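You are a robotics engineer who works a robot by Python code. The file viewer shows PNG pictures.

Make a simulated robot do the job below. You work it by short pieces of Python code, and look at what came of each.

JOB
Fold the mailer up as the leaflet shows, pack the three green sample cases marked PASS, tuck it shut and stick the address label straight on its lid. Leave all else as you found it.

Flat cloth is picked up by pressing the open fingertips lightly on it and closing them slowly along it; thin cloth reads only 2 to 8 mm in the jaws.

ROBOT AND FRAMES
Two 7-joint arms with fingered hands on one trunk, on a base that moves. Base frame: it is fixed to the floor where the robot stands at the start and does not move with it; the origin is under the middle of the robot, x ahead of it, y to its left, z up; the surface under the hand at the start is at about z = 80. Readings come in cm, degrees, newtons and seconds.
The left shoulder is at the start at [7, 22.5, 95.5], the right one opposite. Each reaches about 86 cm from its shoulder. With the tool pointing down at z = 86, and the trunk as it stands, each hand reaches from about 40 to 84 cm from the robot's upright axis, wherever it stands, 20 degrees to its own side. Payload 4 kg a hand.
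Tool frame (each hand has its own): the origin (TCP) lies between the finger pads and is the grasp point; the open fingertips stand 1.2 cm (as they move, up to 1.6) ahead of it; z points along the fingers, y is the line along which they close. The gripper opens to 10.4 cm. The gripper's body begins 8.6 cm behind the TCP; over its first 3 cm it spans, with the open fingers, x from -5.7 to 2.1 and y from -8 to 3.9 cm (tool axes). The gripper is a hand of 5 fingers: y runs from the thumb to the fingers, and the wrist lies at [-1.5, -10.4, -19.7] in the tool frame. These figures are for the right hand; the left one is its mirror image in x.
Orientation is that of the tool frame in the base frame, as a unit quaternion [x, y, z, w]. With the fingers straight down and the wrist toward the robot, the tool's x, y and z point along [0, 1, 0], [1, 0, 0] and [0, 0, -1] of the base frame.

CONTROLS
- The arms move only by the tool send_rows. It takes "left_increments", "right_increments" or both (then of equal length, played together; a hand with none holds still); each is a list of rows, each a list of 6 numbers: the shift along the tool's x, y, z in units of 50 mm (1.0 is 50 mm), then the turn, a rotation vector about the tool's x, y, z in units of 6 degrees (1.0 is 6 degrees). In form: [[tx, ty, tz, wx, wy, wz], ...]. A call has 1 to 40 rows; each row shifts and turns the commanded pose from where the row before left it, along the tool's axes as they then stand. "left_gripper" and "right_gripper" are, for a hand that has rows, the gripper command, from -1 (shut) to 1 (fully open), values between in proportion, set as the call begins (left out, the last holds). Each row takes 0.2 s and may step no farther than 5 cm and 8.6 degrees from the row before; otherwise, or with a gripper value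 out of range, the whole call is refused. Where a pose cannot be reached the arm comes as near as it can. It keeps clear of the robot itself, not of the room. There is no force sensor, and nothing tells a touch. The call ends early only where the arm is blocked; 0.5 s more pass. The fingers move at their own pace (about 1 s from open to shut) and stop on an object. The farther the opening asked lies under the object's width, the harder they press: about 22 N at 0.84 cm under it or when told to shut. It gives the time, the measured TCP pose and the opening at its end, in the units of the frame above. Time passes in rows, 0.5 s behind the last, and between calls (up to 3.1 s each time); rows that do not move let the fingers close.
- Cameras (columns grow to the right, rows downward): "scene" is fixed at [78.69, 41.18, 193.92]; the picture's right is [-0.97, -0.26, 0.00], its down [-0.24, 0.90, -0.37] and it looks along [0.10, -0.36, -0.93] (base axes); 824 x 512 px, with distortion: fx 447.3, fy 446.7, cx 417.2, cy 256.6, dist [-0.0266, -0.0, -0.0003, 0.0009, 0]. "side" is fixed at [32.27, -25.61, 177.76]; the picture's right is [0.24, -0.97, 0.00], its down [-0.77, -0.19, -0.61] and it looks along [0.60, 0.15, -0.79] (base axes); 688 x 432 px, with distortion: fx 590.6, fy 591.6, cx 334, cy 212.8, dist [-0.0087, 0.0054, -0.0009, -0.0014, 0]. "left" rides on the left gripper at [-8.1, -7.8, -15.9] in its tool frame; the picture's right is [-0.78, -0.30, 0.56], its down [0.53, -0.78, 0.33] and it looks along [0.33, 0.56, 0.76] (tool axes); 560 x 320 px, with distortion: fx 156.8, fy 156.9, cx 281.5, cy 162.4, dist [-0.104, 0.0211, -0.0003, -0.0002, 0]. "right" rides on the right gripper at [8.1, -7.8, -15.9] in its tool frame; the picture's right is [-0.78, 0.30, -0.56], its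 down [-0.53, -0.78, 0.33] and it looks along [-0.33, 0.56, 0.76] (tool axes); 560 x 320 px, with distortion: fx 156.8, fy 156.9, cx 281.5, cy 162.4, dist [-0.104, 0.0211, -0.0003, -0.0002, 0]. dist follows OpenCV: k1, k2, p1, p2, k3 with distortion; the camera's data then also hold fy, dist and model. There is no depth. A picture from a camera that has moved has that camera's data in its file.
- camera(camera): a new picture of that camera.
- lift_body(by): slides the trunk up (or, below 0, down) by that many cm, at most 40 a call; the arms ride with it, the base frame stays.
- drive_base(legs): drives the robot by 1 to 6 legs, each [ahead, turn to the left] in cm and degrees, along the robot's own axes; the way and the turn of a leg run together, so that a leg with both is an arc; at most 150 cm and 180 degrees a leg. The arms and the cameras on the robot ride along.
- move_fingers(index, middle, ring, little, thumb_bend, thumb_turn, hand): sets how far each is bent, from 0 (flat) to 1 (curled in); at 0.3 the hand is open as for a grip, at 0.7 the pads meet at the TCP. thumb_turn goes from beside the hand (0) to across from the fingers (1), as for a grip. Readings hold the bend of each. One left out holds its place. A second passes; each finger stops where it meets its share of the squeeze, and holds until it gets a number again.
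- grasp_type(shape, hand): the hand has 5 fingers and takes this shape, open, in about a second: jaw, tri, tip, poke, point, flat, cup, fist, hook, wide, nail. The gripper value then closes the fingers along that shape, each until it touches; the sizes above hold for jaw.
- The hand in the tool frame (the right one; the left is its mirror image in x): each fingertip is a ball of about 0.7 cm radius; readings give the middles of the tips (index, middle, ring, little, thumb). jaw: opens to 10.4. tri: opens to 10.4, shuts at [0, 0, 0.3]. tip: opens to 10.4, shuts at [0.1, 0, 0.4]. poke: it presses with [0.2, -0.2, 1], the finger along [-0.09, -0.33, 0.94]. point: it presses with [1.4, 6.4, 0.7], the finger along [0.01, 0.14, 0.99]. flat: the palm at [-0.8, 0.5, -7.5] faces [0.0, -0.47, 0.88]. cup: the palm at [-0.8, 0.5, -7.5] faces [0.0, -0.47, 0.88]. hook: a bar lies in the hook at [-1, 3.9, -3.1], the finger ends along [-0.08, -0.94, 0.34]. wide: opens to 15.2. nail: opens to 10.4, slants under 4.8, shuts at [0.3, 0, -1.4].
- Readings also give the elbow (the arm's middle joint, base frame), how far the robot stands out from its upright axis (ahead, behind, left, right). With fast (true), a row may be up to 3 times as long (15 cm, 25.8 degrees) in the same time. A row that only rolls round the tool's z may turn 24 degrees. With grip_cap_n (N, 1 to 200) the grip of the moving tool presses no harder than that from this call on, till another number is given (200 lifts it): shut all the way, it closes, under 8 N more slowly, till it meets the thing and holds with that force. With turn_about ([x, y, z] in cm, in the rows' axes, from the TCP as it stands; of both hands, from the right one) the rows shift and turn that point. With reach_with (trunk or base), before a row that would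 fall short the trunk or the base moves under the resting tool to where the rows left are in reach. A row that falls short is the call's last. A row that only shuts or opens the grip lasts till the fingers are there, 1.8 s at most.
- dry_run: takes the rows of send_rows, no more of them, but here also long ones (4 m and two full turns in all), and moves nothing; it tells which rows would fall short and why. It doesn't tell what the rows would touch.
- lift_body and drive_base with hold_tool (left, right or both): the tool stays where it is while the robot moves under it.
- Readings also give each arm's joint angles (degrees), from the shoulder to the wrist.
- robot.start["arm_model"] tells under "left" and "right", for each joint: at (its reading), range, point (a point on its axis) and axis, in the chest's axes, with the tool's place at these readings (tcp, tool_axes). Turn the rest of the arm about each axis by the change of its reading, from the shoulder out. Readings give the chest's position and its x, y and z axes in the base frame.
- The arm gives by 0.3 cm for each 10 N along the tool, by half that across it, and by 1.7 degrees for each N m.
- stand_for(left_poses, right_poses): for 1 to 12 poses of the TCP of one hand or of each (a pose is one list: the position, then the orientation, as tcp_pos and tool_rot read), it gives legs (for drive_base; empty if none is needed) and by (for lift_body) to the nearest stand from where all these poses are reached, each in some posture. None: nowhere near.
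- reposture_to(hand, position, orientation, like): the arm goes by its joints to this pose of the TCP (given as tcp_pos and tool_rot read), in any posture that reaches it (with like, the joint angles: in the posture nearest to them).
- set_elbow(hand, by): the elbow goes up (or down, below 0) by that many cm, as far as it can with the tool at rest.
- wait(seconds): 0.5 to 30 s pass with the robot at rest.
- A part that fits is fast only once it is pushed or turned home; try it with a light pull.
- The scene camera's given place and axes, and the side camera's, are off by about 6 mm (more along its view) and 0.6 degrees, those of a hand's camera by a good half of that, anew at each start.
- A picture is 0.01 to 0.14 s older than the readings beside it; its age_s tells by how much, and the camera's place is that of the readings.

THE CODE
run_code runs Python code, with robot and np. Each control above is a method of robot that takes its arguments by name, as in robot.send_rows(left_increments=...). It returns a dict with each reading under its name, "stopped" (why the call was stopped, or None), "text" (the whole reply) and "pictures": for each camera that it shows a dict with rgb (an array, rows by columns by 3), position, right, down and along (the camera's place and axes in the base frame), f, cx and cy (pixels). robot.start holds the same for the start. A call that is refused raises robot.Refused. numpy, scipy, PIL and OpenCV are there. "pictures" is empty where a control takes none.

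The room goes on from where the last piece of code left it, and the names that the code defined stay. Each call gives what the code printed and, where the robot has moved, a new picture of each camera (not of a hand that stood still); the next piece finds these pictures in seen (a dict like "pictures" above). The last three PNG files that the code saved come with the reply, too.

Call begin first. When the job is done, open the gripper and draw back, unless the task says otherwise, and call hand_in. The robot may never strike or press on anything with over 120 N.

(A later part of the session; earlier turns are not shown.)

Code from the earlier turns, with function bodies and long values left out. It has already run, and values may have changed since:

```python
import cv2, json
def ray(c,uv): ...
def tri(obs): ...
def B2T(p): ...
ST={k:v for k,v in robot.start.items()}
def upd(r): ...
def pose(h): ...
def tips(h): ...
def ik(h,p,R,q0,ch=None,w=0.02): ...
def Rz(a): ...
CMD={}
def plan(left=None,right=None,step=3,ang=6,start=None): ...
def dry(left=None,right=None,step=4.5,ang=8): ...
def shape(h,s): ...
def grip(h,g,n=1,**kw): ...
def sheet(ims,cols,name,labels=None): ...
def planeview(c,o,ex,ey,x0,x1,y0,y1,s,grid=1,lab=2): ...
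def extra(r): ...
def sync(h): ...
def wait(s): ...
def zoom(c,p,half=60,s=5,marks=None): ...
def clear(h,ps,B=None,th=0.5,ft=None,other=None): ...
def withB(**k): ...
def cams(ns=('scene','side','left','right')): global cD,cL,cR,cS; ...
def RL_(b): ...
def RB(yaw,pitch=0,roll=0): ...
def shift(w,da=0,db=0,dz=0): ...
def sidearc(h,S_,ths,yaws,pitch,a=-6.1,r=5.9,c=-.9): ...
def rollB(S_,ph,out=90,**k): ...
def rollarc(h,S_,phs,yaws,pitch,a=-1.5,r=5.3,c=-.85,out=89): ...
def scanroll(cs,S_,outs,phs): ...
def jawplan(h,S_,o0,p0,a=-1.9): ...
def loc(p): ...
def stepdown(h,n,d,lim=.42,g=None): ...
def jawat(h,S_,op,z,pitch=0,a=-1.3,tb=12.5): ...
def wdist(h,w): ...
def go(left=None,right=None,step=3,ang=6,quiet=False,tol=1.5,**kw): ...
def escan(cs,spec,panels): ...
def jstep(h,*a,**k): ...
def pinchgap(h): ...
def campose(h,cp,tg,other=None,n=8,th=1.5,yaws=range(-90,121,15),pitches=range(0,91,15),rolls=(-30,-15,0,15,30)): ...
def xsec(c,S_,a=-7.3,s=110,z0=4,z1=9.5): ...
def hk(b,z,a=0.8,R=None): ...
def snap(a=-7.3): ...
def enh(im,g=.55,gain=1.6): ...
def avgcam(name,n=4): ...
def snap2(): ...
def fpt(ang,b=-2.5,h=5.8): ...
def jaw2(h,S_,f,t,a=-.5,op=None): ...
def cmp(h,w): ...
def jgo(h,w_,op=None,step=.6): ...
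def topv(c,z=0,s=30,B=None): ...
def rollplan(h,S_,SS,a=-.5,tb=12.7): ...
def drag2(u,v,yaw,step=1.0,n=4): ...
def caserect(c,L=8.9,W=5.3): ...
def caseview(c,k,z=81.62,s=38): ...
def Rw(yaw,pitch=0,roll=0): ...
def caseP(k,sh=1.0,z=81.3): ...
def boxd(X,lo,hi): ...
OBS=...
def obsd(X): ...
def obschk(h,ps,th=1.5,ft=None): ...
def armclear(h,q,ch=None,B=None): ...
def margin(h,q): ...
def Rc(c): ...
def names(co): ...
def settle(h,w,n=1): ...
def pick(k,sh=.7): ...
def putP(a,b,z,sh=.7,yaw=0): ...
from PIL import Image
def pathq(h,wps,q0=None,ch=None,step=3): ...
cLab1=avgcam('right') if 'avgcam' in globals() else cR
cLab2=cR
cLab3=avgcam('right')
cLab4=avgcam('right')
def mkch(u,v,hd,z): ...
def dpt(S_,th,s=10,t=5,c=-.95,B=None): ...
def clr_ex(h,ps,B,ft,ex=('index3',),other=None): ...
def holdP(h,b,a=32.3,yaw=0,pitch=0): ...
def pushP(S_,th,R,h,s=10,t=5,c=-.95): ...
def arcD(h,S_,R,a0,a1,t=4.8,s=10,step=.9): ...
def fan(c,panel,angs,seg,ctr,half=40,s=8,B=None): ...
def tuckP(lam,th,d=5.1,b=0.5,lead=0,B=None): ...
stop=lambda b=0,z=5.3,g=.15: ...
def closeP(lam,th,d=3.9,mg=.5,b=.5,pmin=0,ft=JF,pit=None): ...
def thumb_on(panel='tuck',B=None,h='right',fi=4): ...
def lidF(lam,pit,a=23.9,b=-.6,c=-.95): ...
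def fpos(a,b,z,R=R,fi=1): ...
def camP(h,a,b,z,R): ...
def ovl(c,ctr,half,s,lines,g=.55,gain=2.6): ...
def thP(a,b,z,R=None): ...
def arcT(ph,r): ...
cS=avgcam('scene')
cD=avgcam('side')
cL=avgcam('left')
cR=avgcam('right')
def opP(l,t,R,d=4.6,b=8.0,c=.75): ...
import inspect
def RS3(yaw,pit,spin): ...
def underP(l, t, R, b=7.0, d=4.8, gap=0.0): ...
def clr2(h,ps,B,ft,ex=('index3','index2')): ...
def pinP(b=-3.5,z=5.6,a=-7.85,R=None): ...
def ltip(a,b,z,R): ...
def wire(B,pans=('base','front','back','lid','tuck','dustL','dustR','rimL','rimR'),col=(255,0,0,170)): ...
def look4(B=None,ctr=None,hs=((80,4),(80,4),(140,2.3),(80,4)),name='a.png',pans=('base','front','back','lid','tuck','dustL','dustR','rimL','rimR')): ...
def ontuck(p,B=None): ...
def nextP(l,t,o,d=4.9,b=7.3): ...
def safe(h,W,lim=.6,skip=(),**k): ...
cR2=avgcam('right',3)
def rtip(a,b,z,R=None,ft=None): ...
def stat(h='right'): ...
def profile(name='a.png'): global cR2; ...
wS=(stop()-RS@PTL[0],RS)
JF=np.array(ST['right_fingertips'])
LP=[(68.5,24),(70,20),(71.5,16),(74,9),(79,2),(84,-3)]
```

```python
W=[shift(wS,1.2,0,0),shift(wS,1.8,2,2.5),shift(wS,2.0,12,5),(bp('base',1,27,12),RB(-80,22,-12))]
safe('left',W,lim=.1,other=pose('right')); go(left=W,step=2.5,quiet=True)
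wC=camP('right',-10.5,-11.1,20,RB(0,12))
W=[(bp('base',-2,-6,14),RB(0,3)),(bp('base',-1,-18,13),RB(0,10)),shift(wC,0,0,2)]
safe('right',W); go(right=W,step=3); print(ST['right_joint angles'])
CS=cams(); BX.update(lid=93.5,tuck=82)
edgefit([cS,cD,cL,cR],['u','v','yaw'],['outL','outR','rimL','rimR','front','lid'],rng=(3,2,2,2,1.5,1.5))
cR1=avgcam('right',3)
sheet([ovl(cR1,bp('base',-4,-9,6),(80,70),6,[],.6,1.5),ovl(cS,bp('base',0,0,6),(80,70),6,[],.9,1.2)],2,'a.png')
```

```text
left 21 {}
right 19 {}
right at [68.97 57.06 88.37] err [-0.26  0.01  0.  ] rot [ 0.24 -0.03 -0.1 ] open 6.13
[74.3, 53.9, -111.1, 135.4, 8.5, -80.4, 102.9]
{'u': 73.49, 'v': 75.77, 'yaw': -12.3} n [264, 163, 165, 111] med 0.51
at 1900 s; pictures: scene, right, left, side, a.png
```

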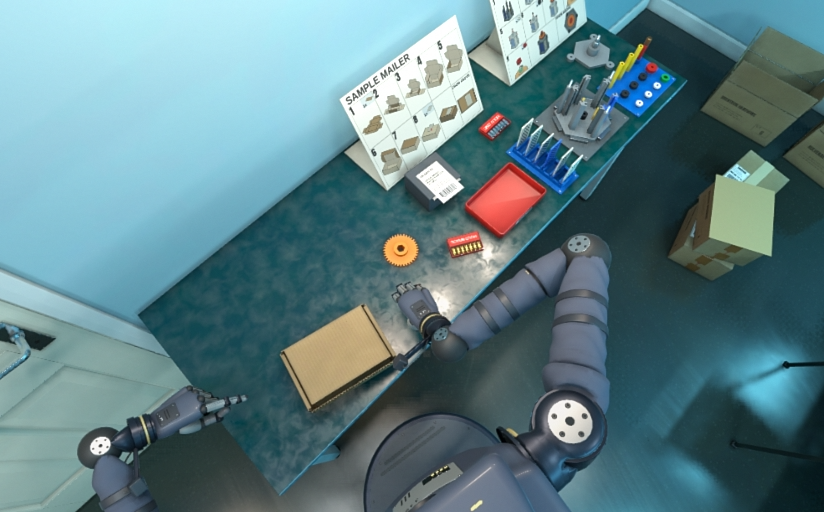

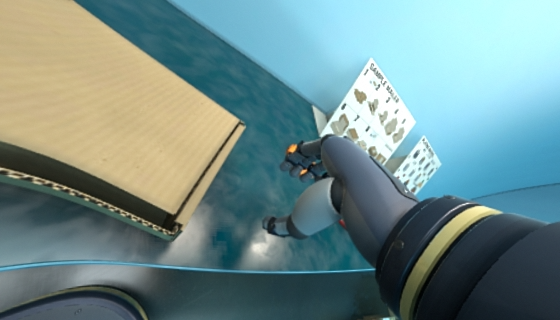

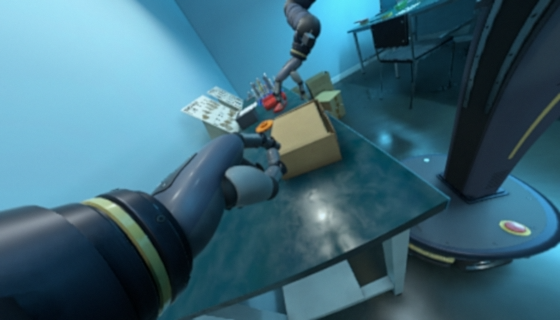

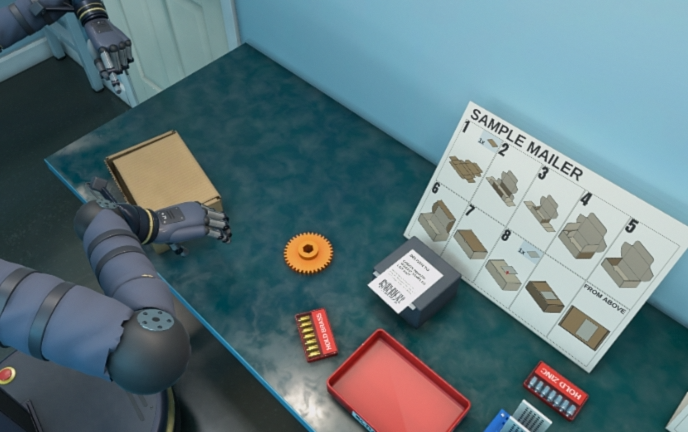

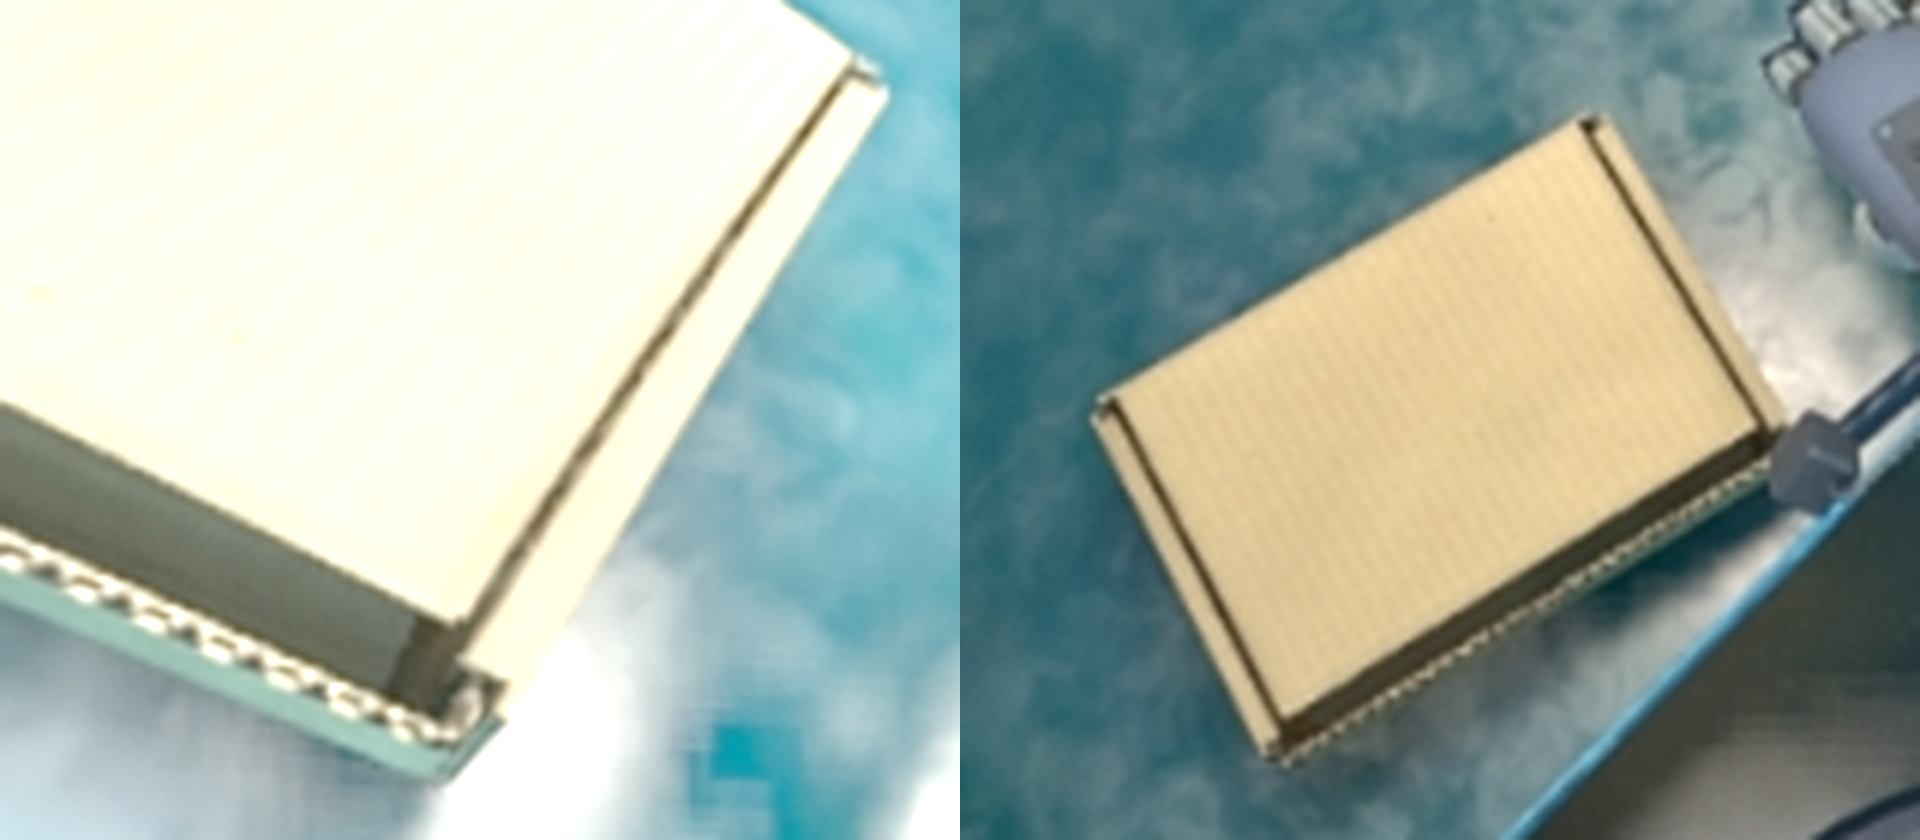

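```python
a=profile()
Rb,tb=ptf('base')
a=enh(planeview(cR2,bp('base',-7.3,0,0),-Rb[:,1],Rb[:,2],9,13.5,5,9.5,180,grid=.5),.75,1.2)
go(right=[camP('right',-14,-13,20,RB(0,35))],step=3,ang=6,quiet=True)
wPL=camP('left',-13.5,11.2,10,RB(0,62))
W=[(bp('base',1,26,15),RB(-40,25,-5)),camP('left',-14,12.5,18,RB(0,35)),wPL]
safe('left',W); print([(a_,c) for a_,b,c,d in pathq('left',W,step=6)])
go(left=W,step=3,ang=6)
cL2=avgcam('left',3)
b=enh(planeview(cL2,bp('base',-7.3,0,0),-Rb[:,1],Rb[:,2],-13.5,-9,5,9.5,180,grid=.5),.7,1.4)
sheet([b,a],2,'a.png')
```

```text
right 11 {}
left 24 {}
[(50, (6, 34)), (47, (6, 39)), (45, (6, 45)), (42, (4, 40)), (40, (4, 33)), (37, (4, 28)), (35, (4, 23)), (33, (4, 18)), (31, (4, 15)), (30, (4, 13)), (30, (4, 12)), (30, (4, 12)), (31, (4, 15)), (33, (4, 19)), (36, (4, 24)), (38, (4, 29))]
left at [81.76 93.76 89.86] err [0.06 0.03 0.14] rot [ 0.17 -0.19  0.22] open 0.0
at 1908 s; pictures: scene, right, left, side, a.png
```

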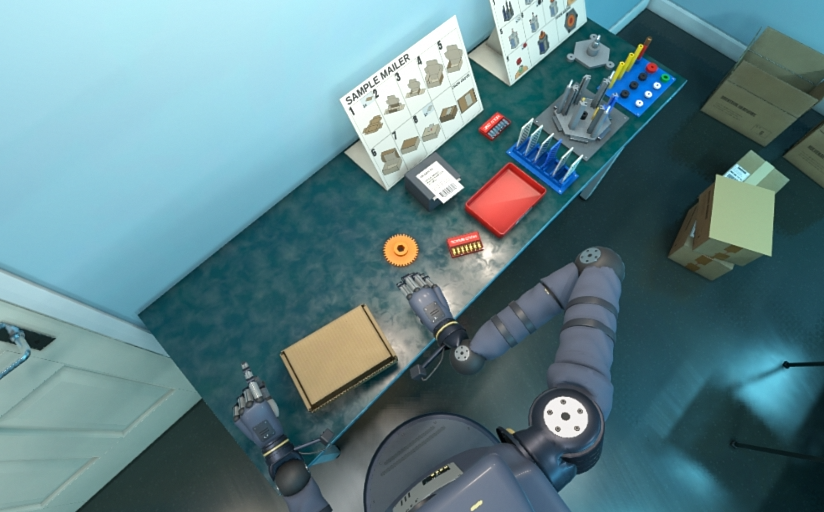

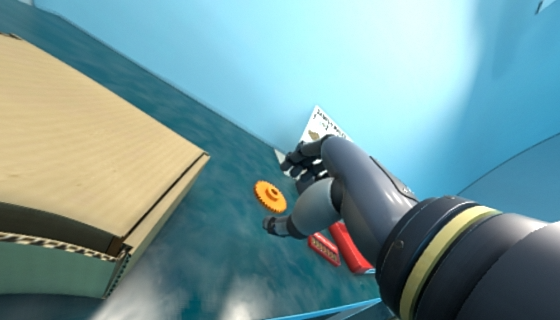

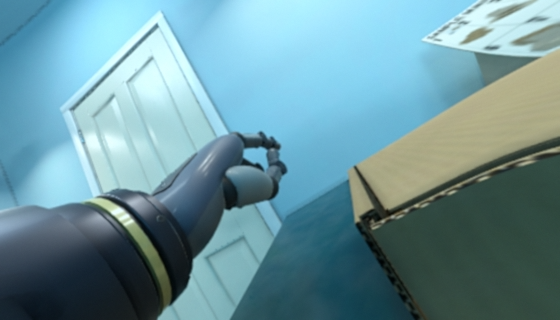

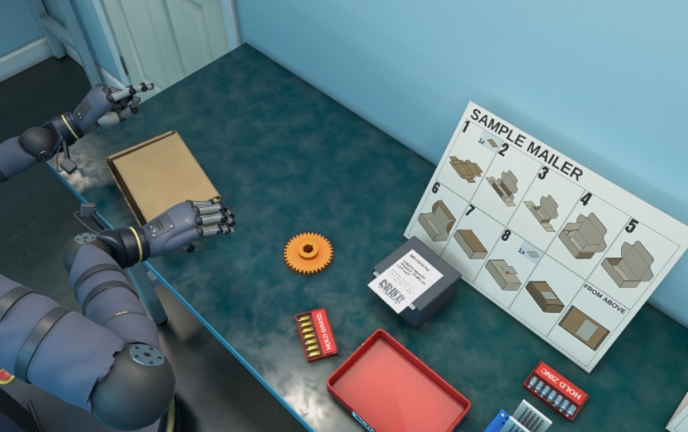

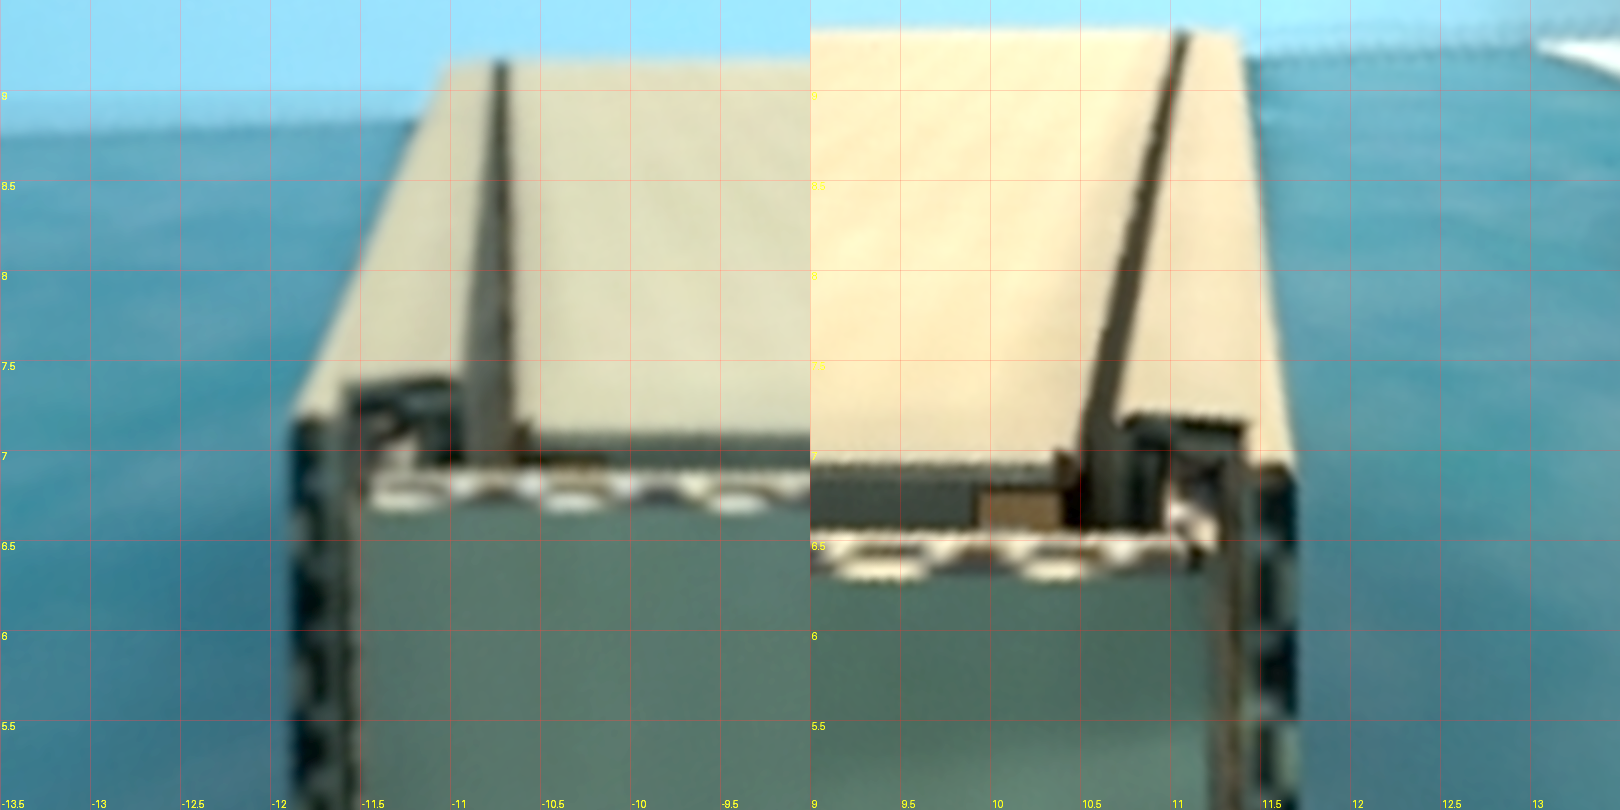

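```python
cD=avgcam('side',6); cS=avgcam('scene',6)
a=enh(zoom(cD,np.array([89,24.5,87]),(65,55),7),.85,1.1); b=enh(zoom(cS,np.array([89,24.5,87]),(45,38),10),.85,1.1)
sheet([a,b],2,'a.png')
im=Image.fromarray(cD['rgb']).crop((440,190,660,380)).resize((1760,1520),Image.LANCZOS); im.save('b.png')
sheet([Image.fromarray(c['rgb']).resize((980,560),Image.LANCZOS) for c in (cLab1,cLab2,cLab3,cLab4)],2,'c.png')
print(OBS)
```

```text
{'disp': ([86.3, 18.5, 80], [99, 30.5, 88.6]), 'label': ([82.5, 20.5, 87.5], [87, 29, 88.8]), 'tray': ([67, 0.5, 80], [82, 22.8, 83]), 'gear': ([79, 39, 80], [90, 50, 83]), 'rack': ([64, -11, 80], [86, -1, 95]), 'holdB': ([67.5, 25, 80], [78.5, 36, 81.8]), 'holdZ': ([91, -11, 80], [97.5, -0.5, 81.8])}
at 1908 s; pictures: a.png, b.png, c.png
```

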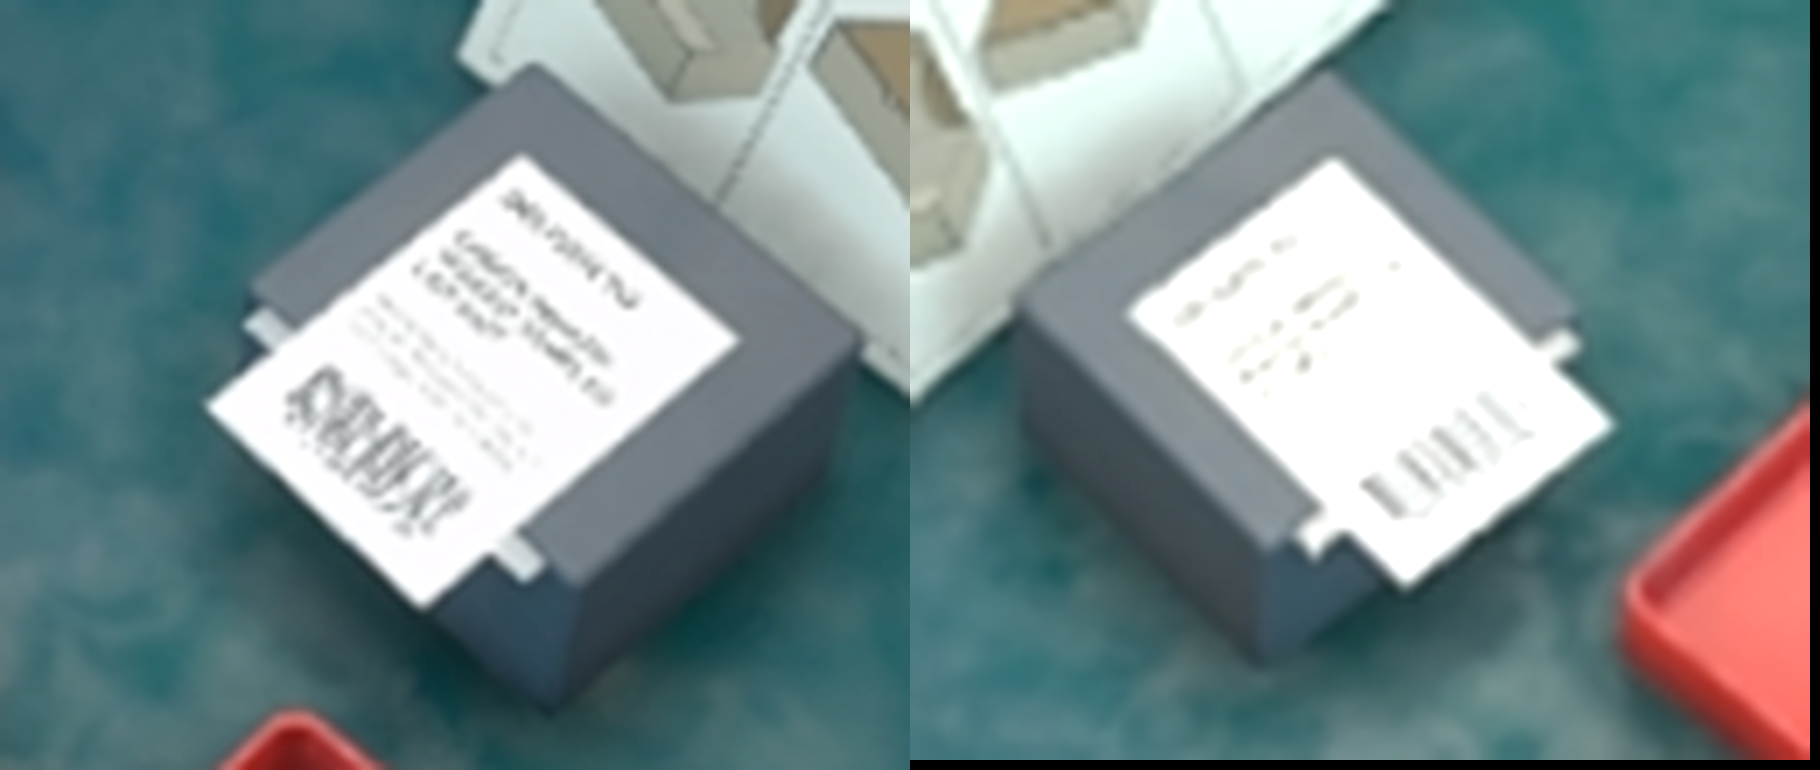

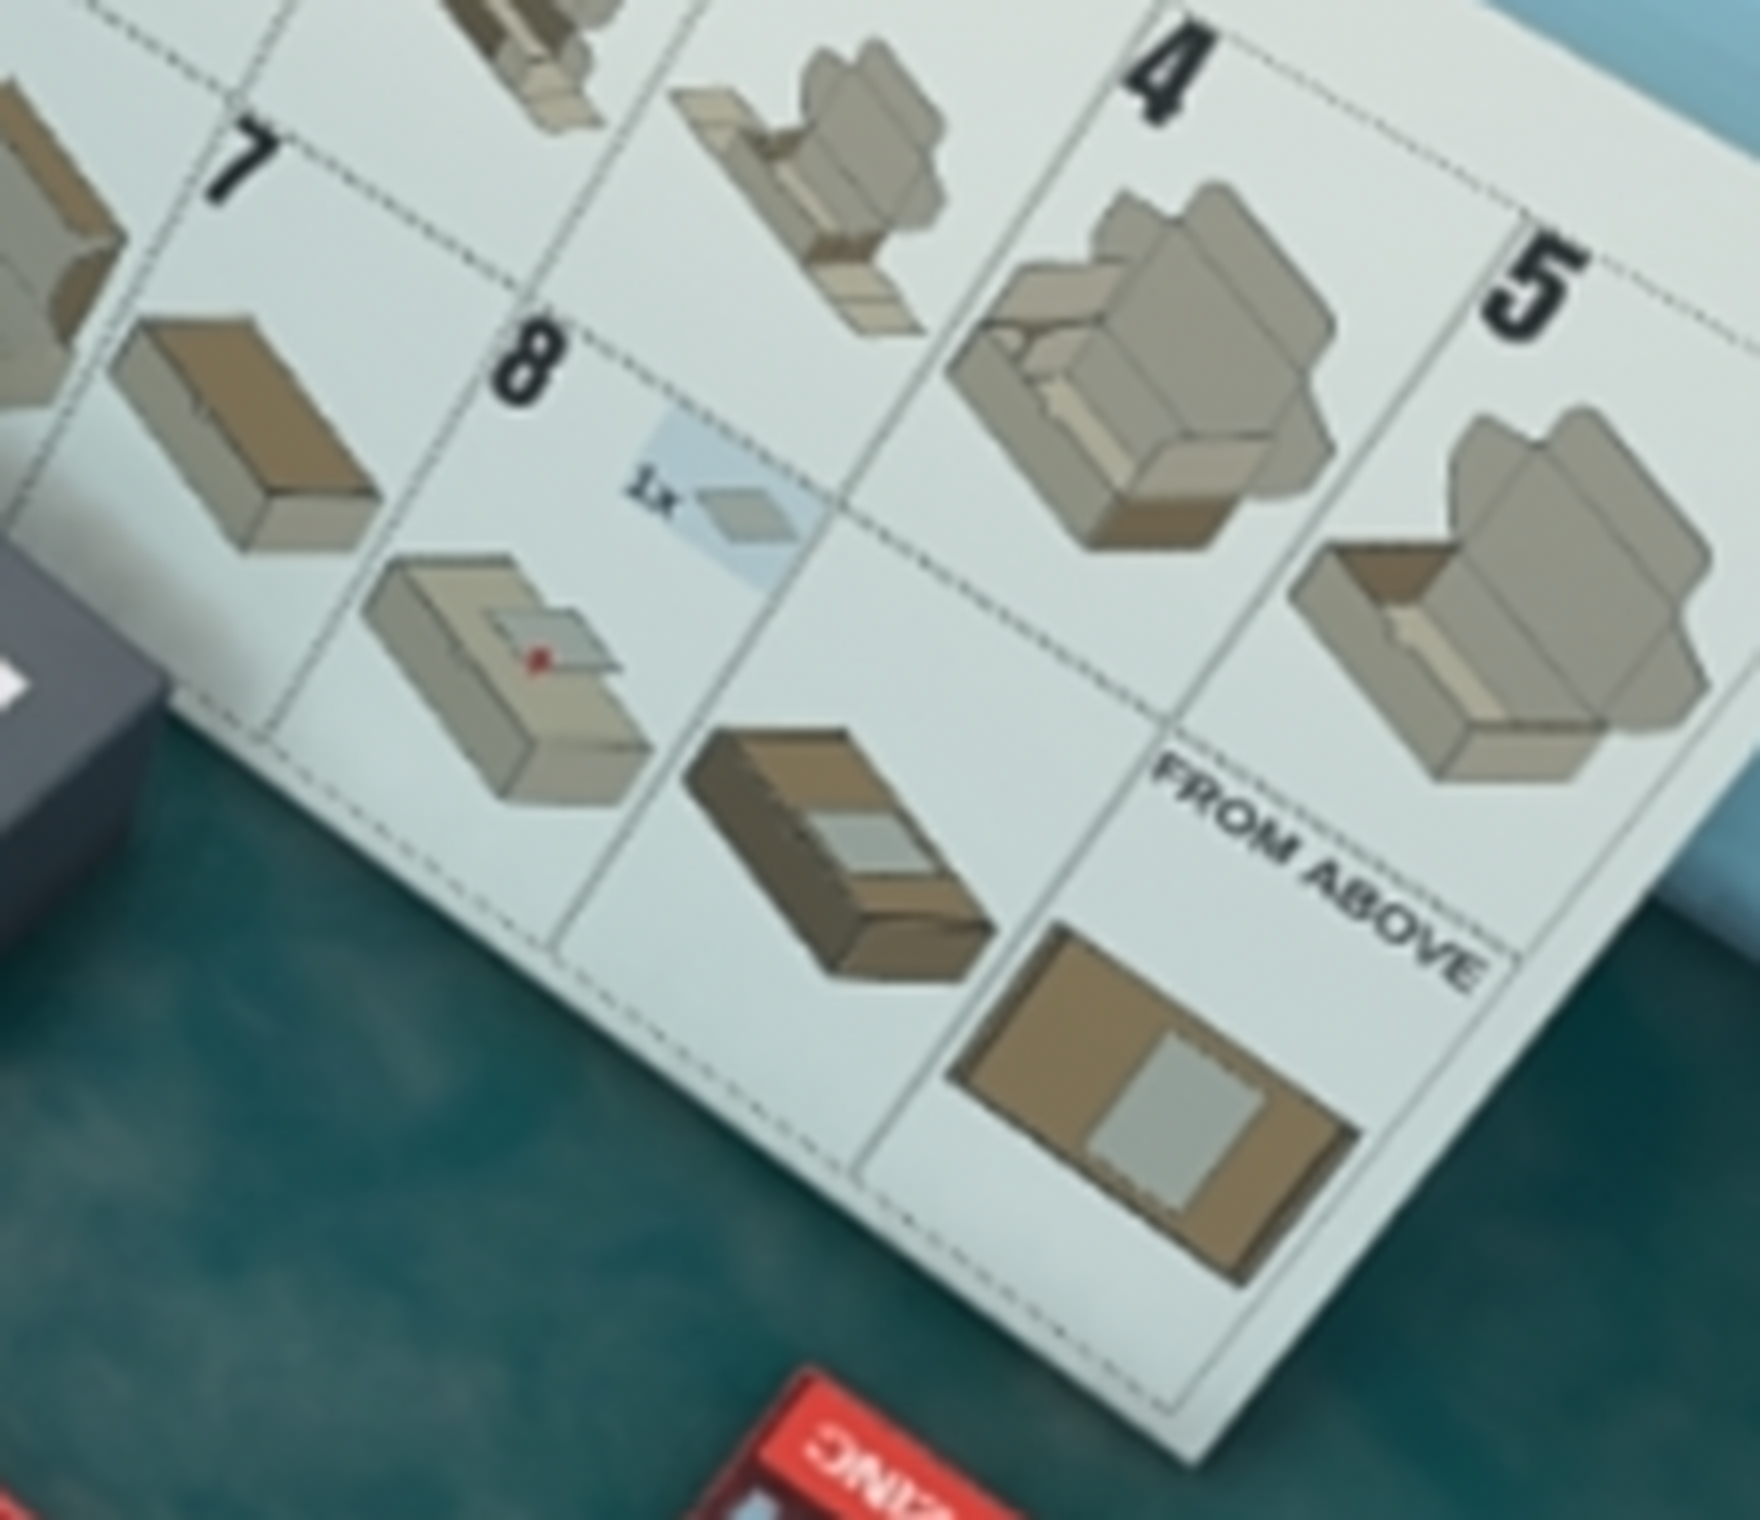

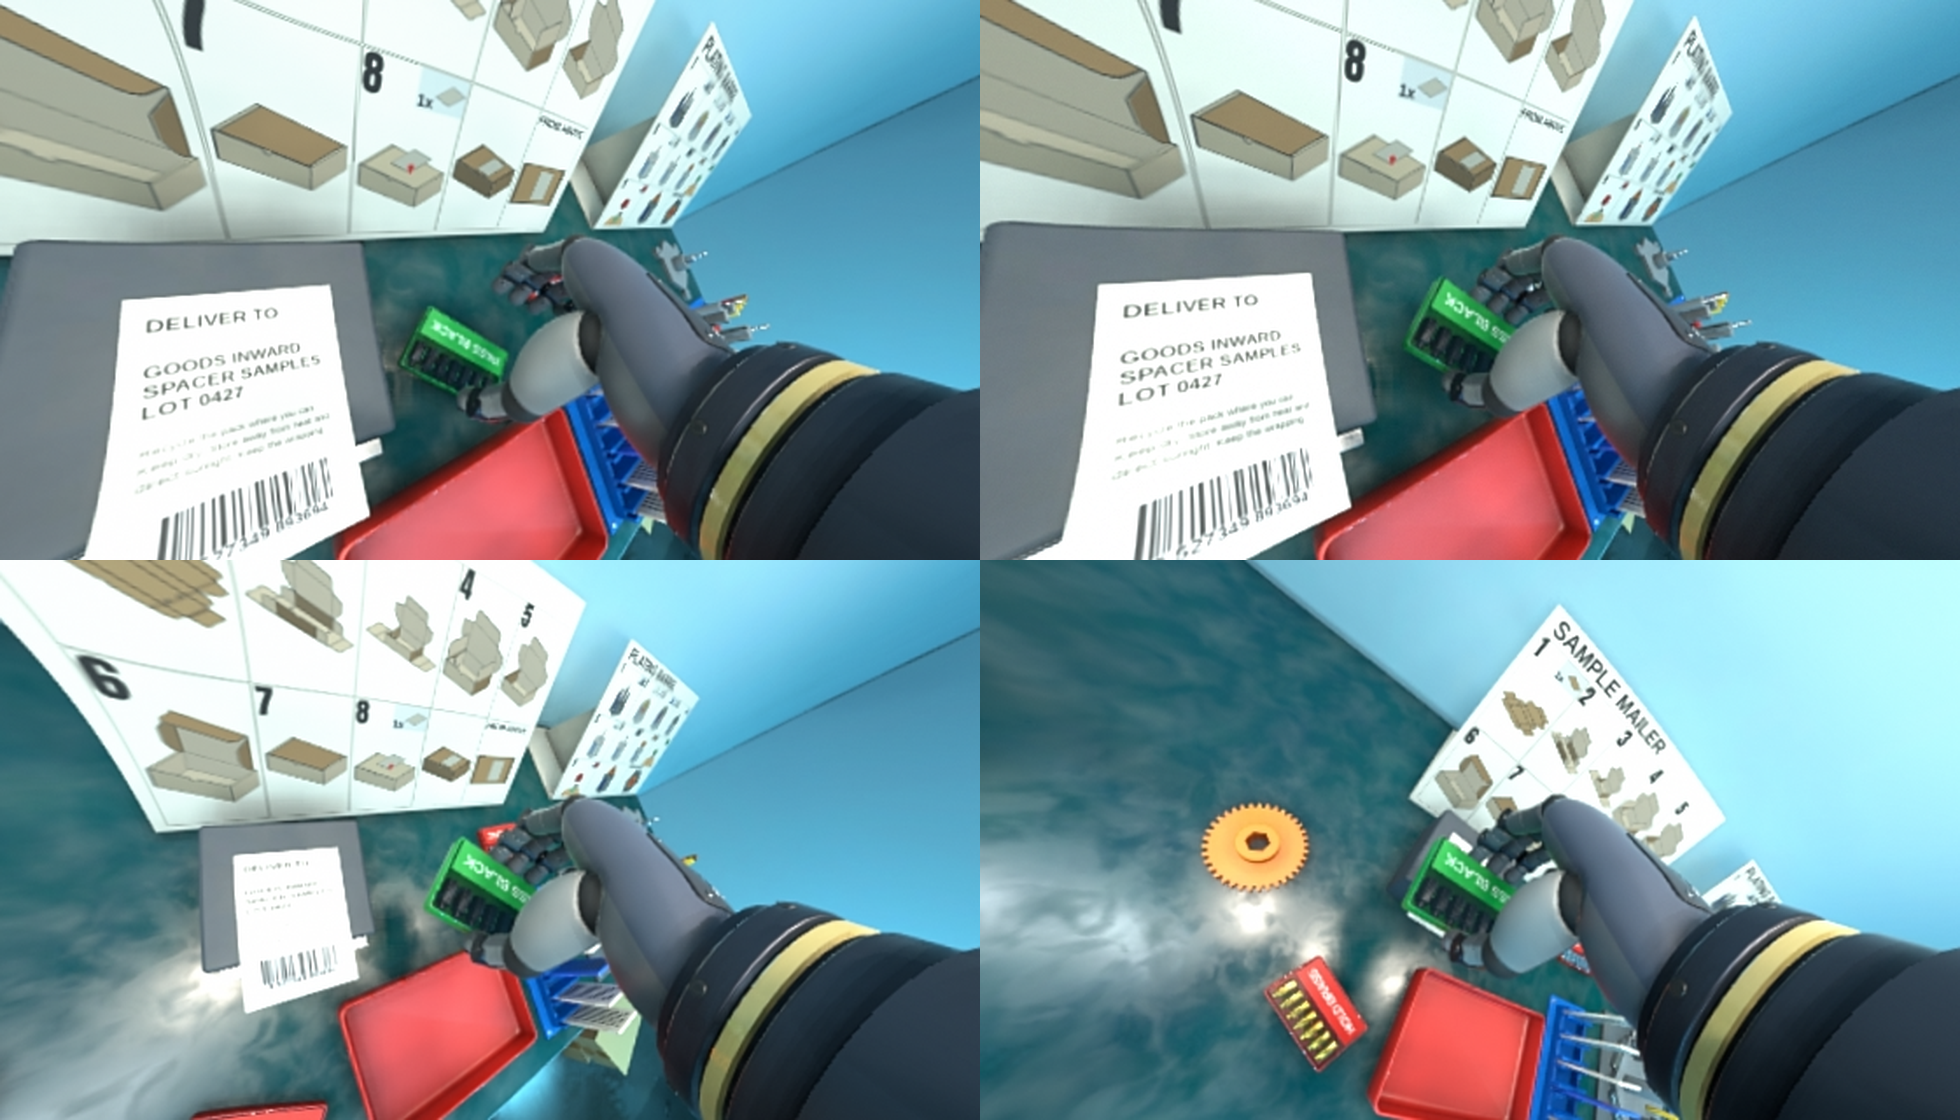

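```python
src=np.float32([(1058,922),(1362,1132),(1243,1288),(945,1075)]); dst=np.float32([(-11.77,7.55),(11.77,7.55),(11.77,-7.55),(-11.77,-7.55)])
H=cv2.getPerspectiveTransform(src,dst); q=cv2.perspectiveTransform(np.float32([[(1172,1030),(1265,1097),(1180,1212),(1085,1147)]]),H)[0]; print(q,q.mean(0))
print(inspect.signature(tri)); 
oa=zoom(cD,np.array([89,24.5,87]),(65,55),7).info['o']; ob=zoom(cS,np.array([89,24.5,87]),(45,38),10).info['o']
def px(o,x,y): return np.array([o[0]+x/o[2]-.5,o[1]+y/o[2]-.5])
def tri2(obs):
    A=np.zeros((3,3)); b=np.zeros(3); L=[]
    for c,uv in obs:
        r=ray(c,*uv) if len(inspect.signature(ray).parameters)>2 else ray(c,uv)
        d=np.array(r[1] if isinstance(r,tuple) else r,float).ravel(); d/=np.linalg.norm(d); o=np.array(c['position'],float); M=np.eye(3)-np.outer(d,d); A+=M; b+=M@o; L.append((o,M))
    p=np.linalg.solve(A,b); return B2T(p),[round(float(np.linalg.norm(M@(p-o))),2) for o,M in L]
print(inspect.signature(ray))
pts={'BL':((521,155),(217,316)),'BR':((740,340),(423,158)),'FR':((423,610),(705,425)),'FL':((206,406),(496,590))}
for k,(pa,pb) in pts.items():
    print(k,tri2([(cD,px(oa,*pa)),(cS,px(ob,*pb))]))
```

```text
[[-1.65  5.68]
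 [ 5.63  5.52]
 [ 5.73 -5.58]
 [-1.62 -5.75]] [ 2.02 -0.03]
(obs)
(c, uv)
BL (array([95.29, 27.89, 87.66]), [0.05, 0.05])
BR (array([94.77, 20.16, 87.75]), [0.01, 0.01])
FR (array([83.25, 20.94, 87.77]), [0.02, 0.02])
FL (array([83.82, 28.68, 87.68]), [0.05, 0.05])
at 1908 s; pictures: none, as the robot has not moved
```

```python
LB=dict(c=np.array([89.28,24.42,87.7]),yaw=-3.9)
def lp(x,y=0,z=0): return LB['c']+Rz(LB['yaw'])@np.array([x,y,z])
def RL_(pit,yaw=0,rol=0): return Rw(LB['yaw']+yaw,pit,rol)
go(left=[camP('left',-14,13,19,RB(0,35)),(bp('base',4,25,16),RB(-25,30))],step=3,ang=6,quiet=True)
shape('right','tri'); print(np.array(ST['right_fingertips']))
grip('right',-1,6,grip_cap_n=8); TSH=np.array(ST['right_fingertips']); print(TSH,ST['right_opening'])
grip('right',2.6/5.2-1,4); TOP=np.array(ST['right_fingertips']); print(TOP,ST['right_opening'])
for pit in (55,60,65,70):
    w=(lp(-4.6,0,0),RL_(pit)); q,e=ik('right',w[0],w[1],np.array(ST['right_joint angles']))
    print(pit,q.round(),round(e,2),round(wdist('right',w)),armclear('right',q),obschk('right',w,th=3,ft=TOP),clear('right',w,th=5,ft=TOP))
```

```text
[[ 0.94  5.74  0.3 ]
 [-0.94  5.78  0.41]
 [-2.58 -0.69 -5.15]
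 [-3.63 -0.92 -5.69]
 [-0.01 -6.02  0.21]]
[[ 0.83  0.27  0.44]
 [-0.86  0.25  0.22]
 [-2.5  -0.71 -6.22]
 [-3.66 -0.64 -6.8 ]
 [-0.03 -0.52  0.24]] 0.0
[[ 0.86  2.02  0.48]
 [-0.86  1.91  0.39]
 [-2.52 -0.74 -5.55]
 [-3.62 -0.85 -6.22]
 [ 0.03 -2.12  0.27]] 2.61
55 [ 45.  64. -83.  71. -90. -39. 172.] 1.18 56 ('tray', 5.1, array([ 38.,  29., 110.])) {('index3', 'disp'): -0.2, ('middle3', 'label'): -0.5, ('thumb3', 'tray'): 2.9} {}
60 [ 45.  62. -85.  69. -90. -46. 172.] 1.54 57 ('tray', 4.1, array([ 39.,  29., 109.])) {('index3', 'disp'): -0.1, ('middle3', 'label'): -0.3, ('thumb3', 'tray'): 2.8} {('thumb3', 'table'): 4.9, ('wrist', 'table'): 3.9, ('thumb2', 'table'): 4.9}
65 [ 44.  60. -86.  66. -90. -53. 172.] 1.95 58 ('table', 2.8, array([ 39.,  30., 108.])) {('index3', 'disp'): 0.1, ('middle3', 'label'): -0.2, ('wrist', 'tray'): 1.4, ('wrist', 'holdB'): 2.4} {('thumb3', 'table'): 4.6, ('cam', 'table'): 4.5, ('wrist', 'table'): 1.9, ('thumb2', 'table'): 4.6}
70 [ 43.  58. -86.  64. -90. -59. 172.] 2.4 59 ('table', 1.2, array([ 40.,  30., 107.])) {('index3', 'disp'): 0.2, ('middle3', 'label'): -0.1, ('wrist', 'tray'): -0.1, ('wrist', 'holdB'): 0.8} {('thumb3', 'table'): 4.3, ('thumb1', 'table'): 4.6, ('thumb2', 'table'): 4.3, ('wrist', 'table'): 0.0, ('cam', 'table'): 2.9}
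at 1919 s; pictures: scene, right, left, side
```

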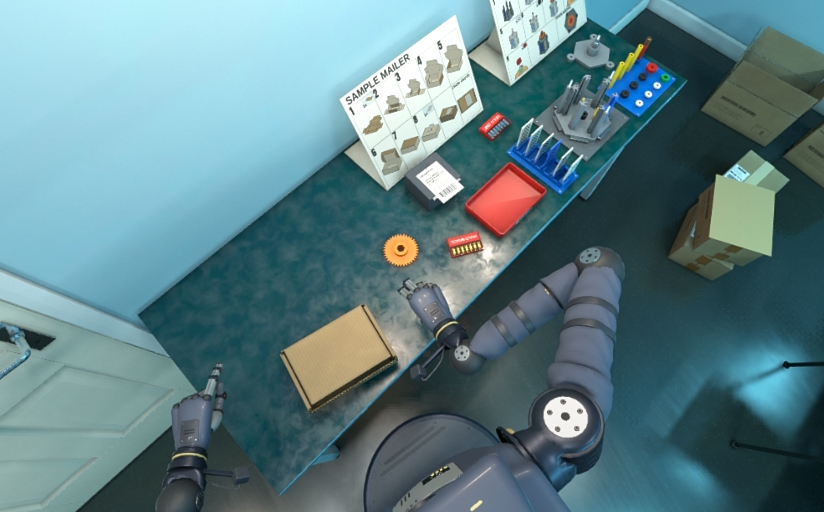

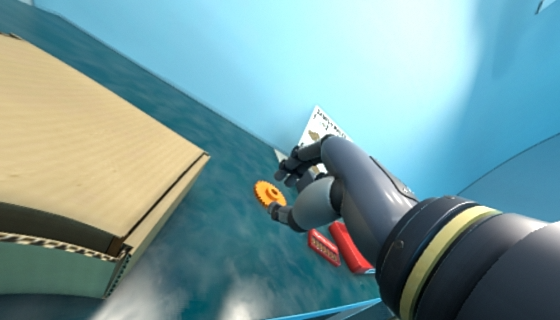

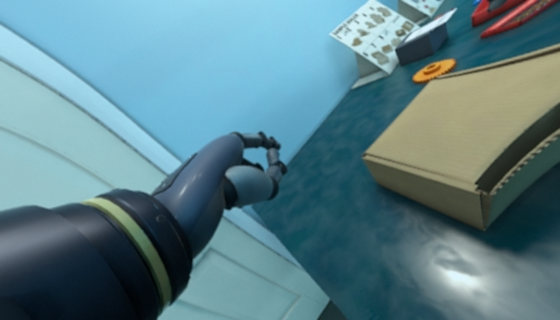

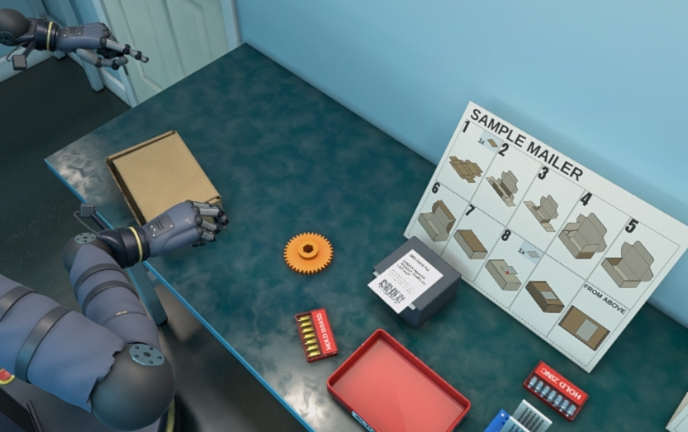

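```python
print(ST['right_joint angles'],pose('right')[0])
wK=(lp(-4.6,0,0),RL_(62))
qK,e=ik('right',wK[0],wK[1],np.array([45,62,-85,69,90,46,-5.])); print(qK.round(),e,armclear('right',qK))
wA=(np.array([78,36,99.]),RL_(58)); qA,e=ik('right',wA[0],wA[1],qK); print(qA.round(),e,armclear('right',qA))
r=upd(robot.set_elbow(hand='right',by=-22)); print(ST['right_joint angles'],pose('right')[0],extra(r))
W=[(np.array([76,46,98.]),RL_(45)),wA,(lp(-10,0,4),RL_(60)),(lp(-8,0,0),RL_(62)),wK]
q=np.array(ST['right_joint angles'])
for s in plan(right=W,step=5,ang=8)['right']:
    q,e=ik('right',s[0],s[1],q); print(q.round(),round(e,1))
r=dry(right=W)
```

```text
[64.9, 58.7, -112.6, 137.3, -25.7, -85.1, 107.1] [70.42 54.85 91.75]
[ 16.  48. -26.  61.  32.  32.  22.] 9.396412604421616e-06 ('tray', 2.3, array([ 35.,  34., 100.]))
[  7.  77. -38. 112. 111.  37. -41.] 0.0010400602185740113 ('table', 16.5, array([ 29.,  27., 113.]))
[-16.6, 21.1, -15.2, 137.2, -21.4, -51.5, 36.2] [70.4  54.89 91.79] []
[ -5.  50. -28. 135. -24. -54.  67.] 0.0
[ -3.  57. -24. 133. -22. -46.  73.] 0.0
[ -6.  57. -14. 129. -17. -35.  69.] 0.0
[-11.  34.   6. 124.  16. -25.  20.] 0.0
[-11.  31.  11. 118.  35. -18.  -1.] 0.0
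[-11.  37.  10. 111.  46.  -8.  -7.] 0.0
[-10.  44.   6. 102.   7.   3.  37.] 0.0
[-7. 44.  5. 92.  3. 12. 42.] 0.0
[  4.  63. -27.  81.  60.  31.   5.] 0.0
[ 10.  53. -27.  68.  43.  35.  14.] 0.0
[ 16.  48. -26.  61.  31.  33.  22.] 0.0
every row is in reach
right fingertips at the last pose, as now bent (base frame): [[87.2, -20.9, 89.3], [86.2, -22.4, 89.3], [79.9, -20.1, 89.7], [78.8, -20.7, 89.9], [85.0, -20.5, 85.7]]
at 1922 s; pictures: scene, side
```

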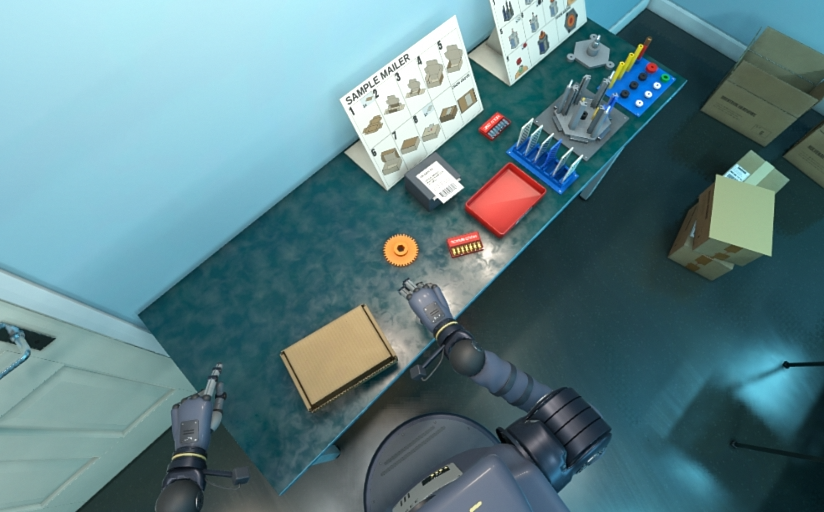

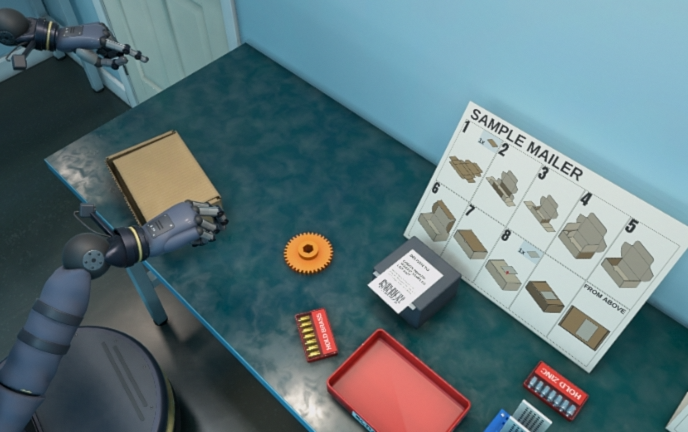

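```python
sync('right')
W=[(np.array([76,46,98.]),RL_(45)),wA,(lp(-10,0,4),RL_(60))]
safe('right',W)
for s in plan(right=W,step=3,ang=8)['right']:
    o=obschk('right',s,th=3)
    if o: print(o)
go(right=W,step=3,ang=6); print(ST['right_joint angles'])
cA=avgcam('right',3)
w=(lp(-8.5,0,0.3),RL_(61)); print(obschk('right',w,th=3))
go(right=[w],step=1.5); print(ST['right_joint angles'],armclear('right',np.array(ST['right_joint angles'])))
cB=avgcam('right',3)
cor=[lp(5.7,3.75),lp(5.7,-3.75),lp(-5.7,-3.75),lp(-5.7,3.75),lp(5.7,3.75)]
sheet([ovl(c,lp(-3,0,-1),(70,55),6.5,[(cor,(255,0,0,160),'')],.8,1.1) for c in (cA,cB)],2,'a.png')
```

```text
right 25 {}
right at [79.47 24.93 91.89] err [ 0.17 -0.17  0.19] rot [ 0.13 -0.07  0.18] open 2.61
[-2.7, 46.2, 1.1, 80.9, 4.5, 20.5, 42.2]
{('index3', 'label'): 0.1}
right at [80.91 24.83 87.94] err [ 0.11 -0.16 -0.06] rot [-0.17 -0.24  0.1 ] open 2.61
[3.2, 41.6, -2.6, 70.4, 2.6, 27.6, 39.5] ('table', 3.9, array([31., 37., 97.]))
at 1926 s; pictures: scene, right, side, a.png
```

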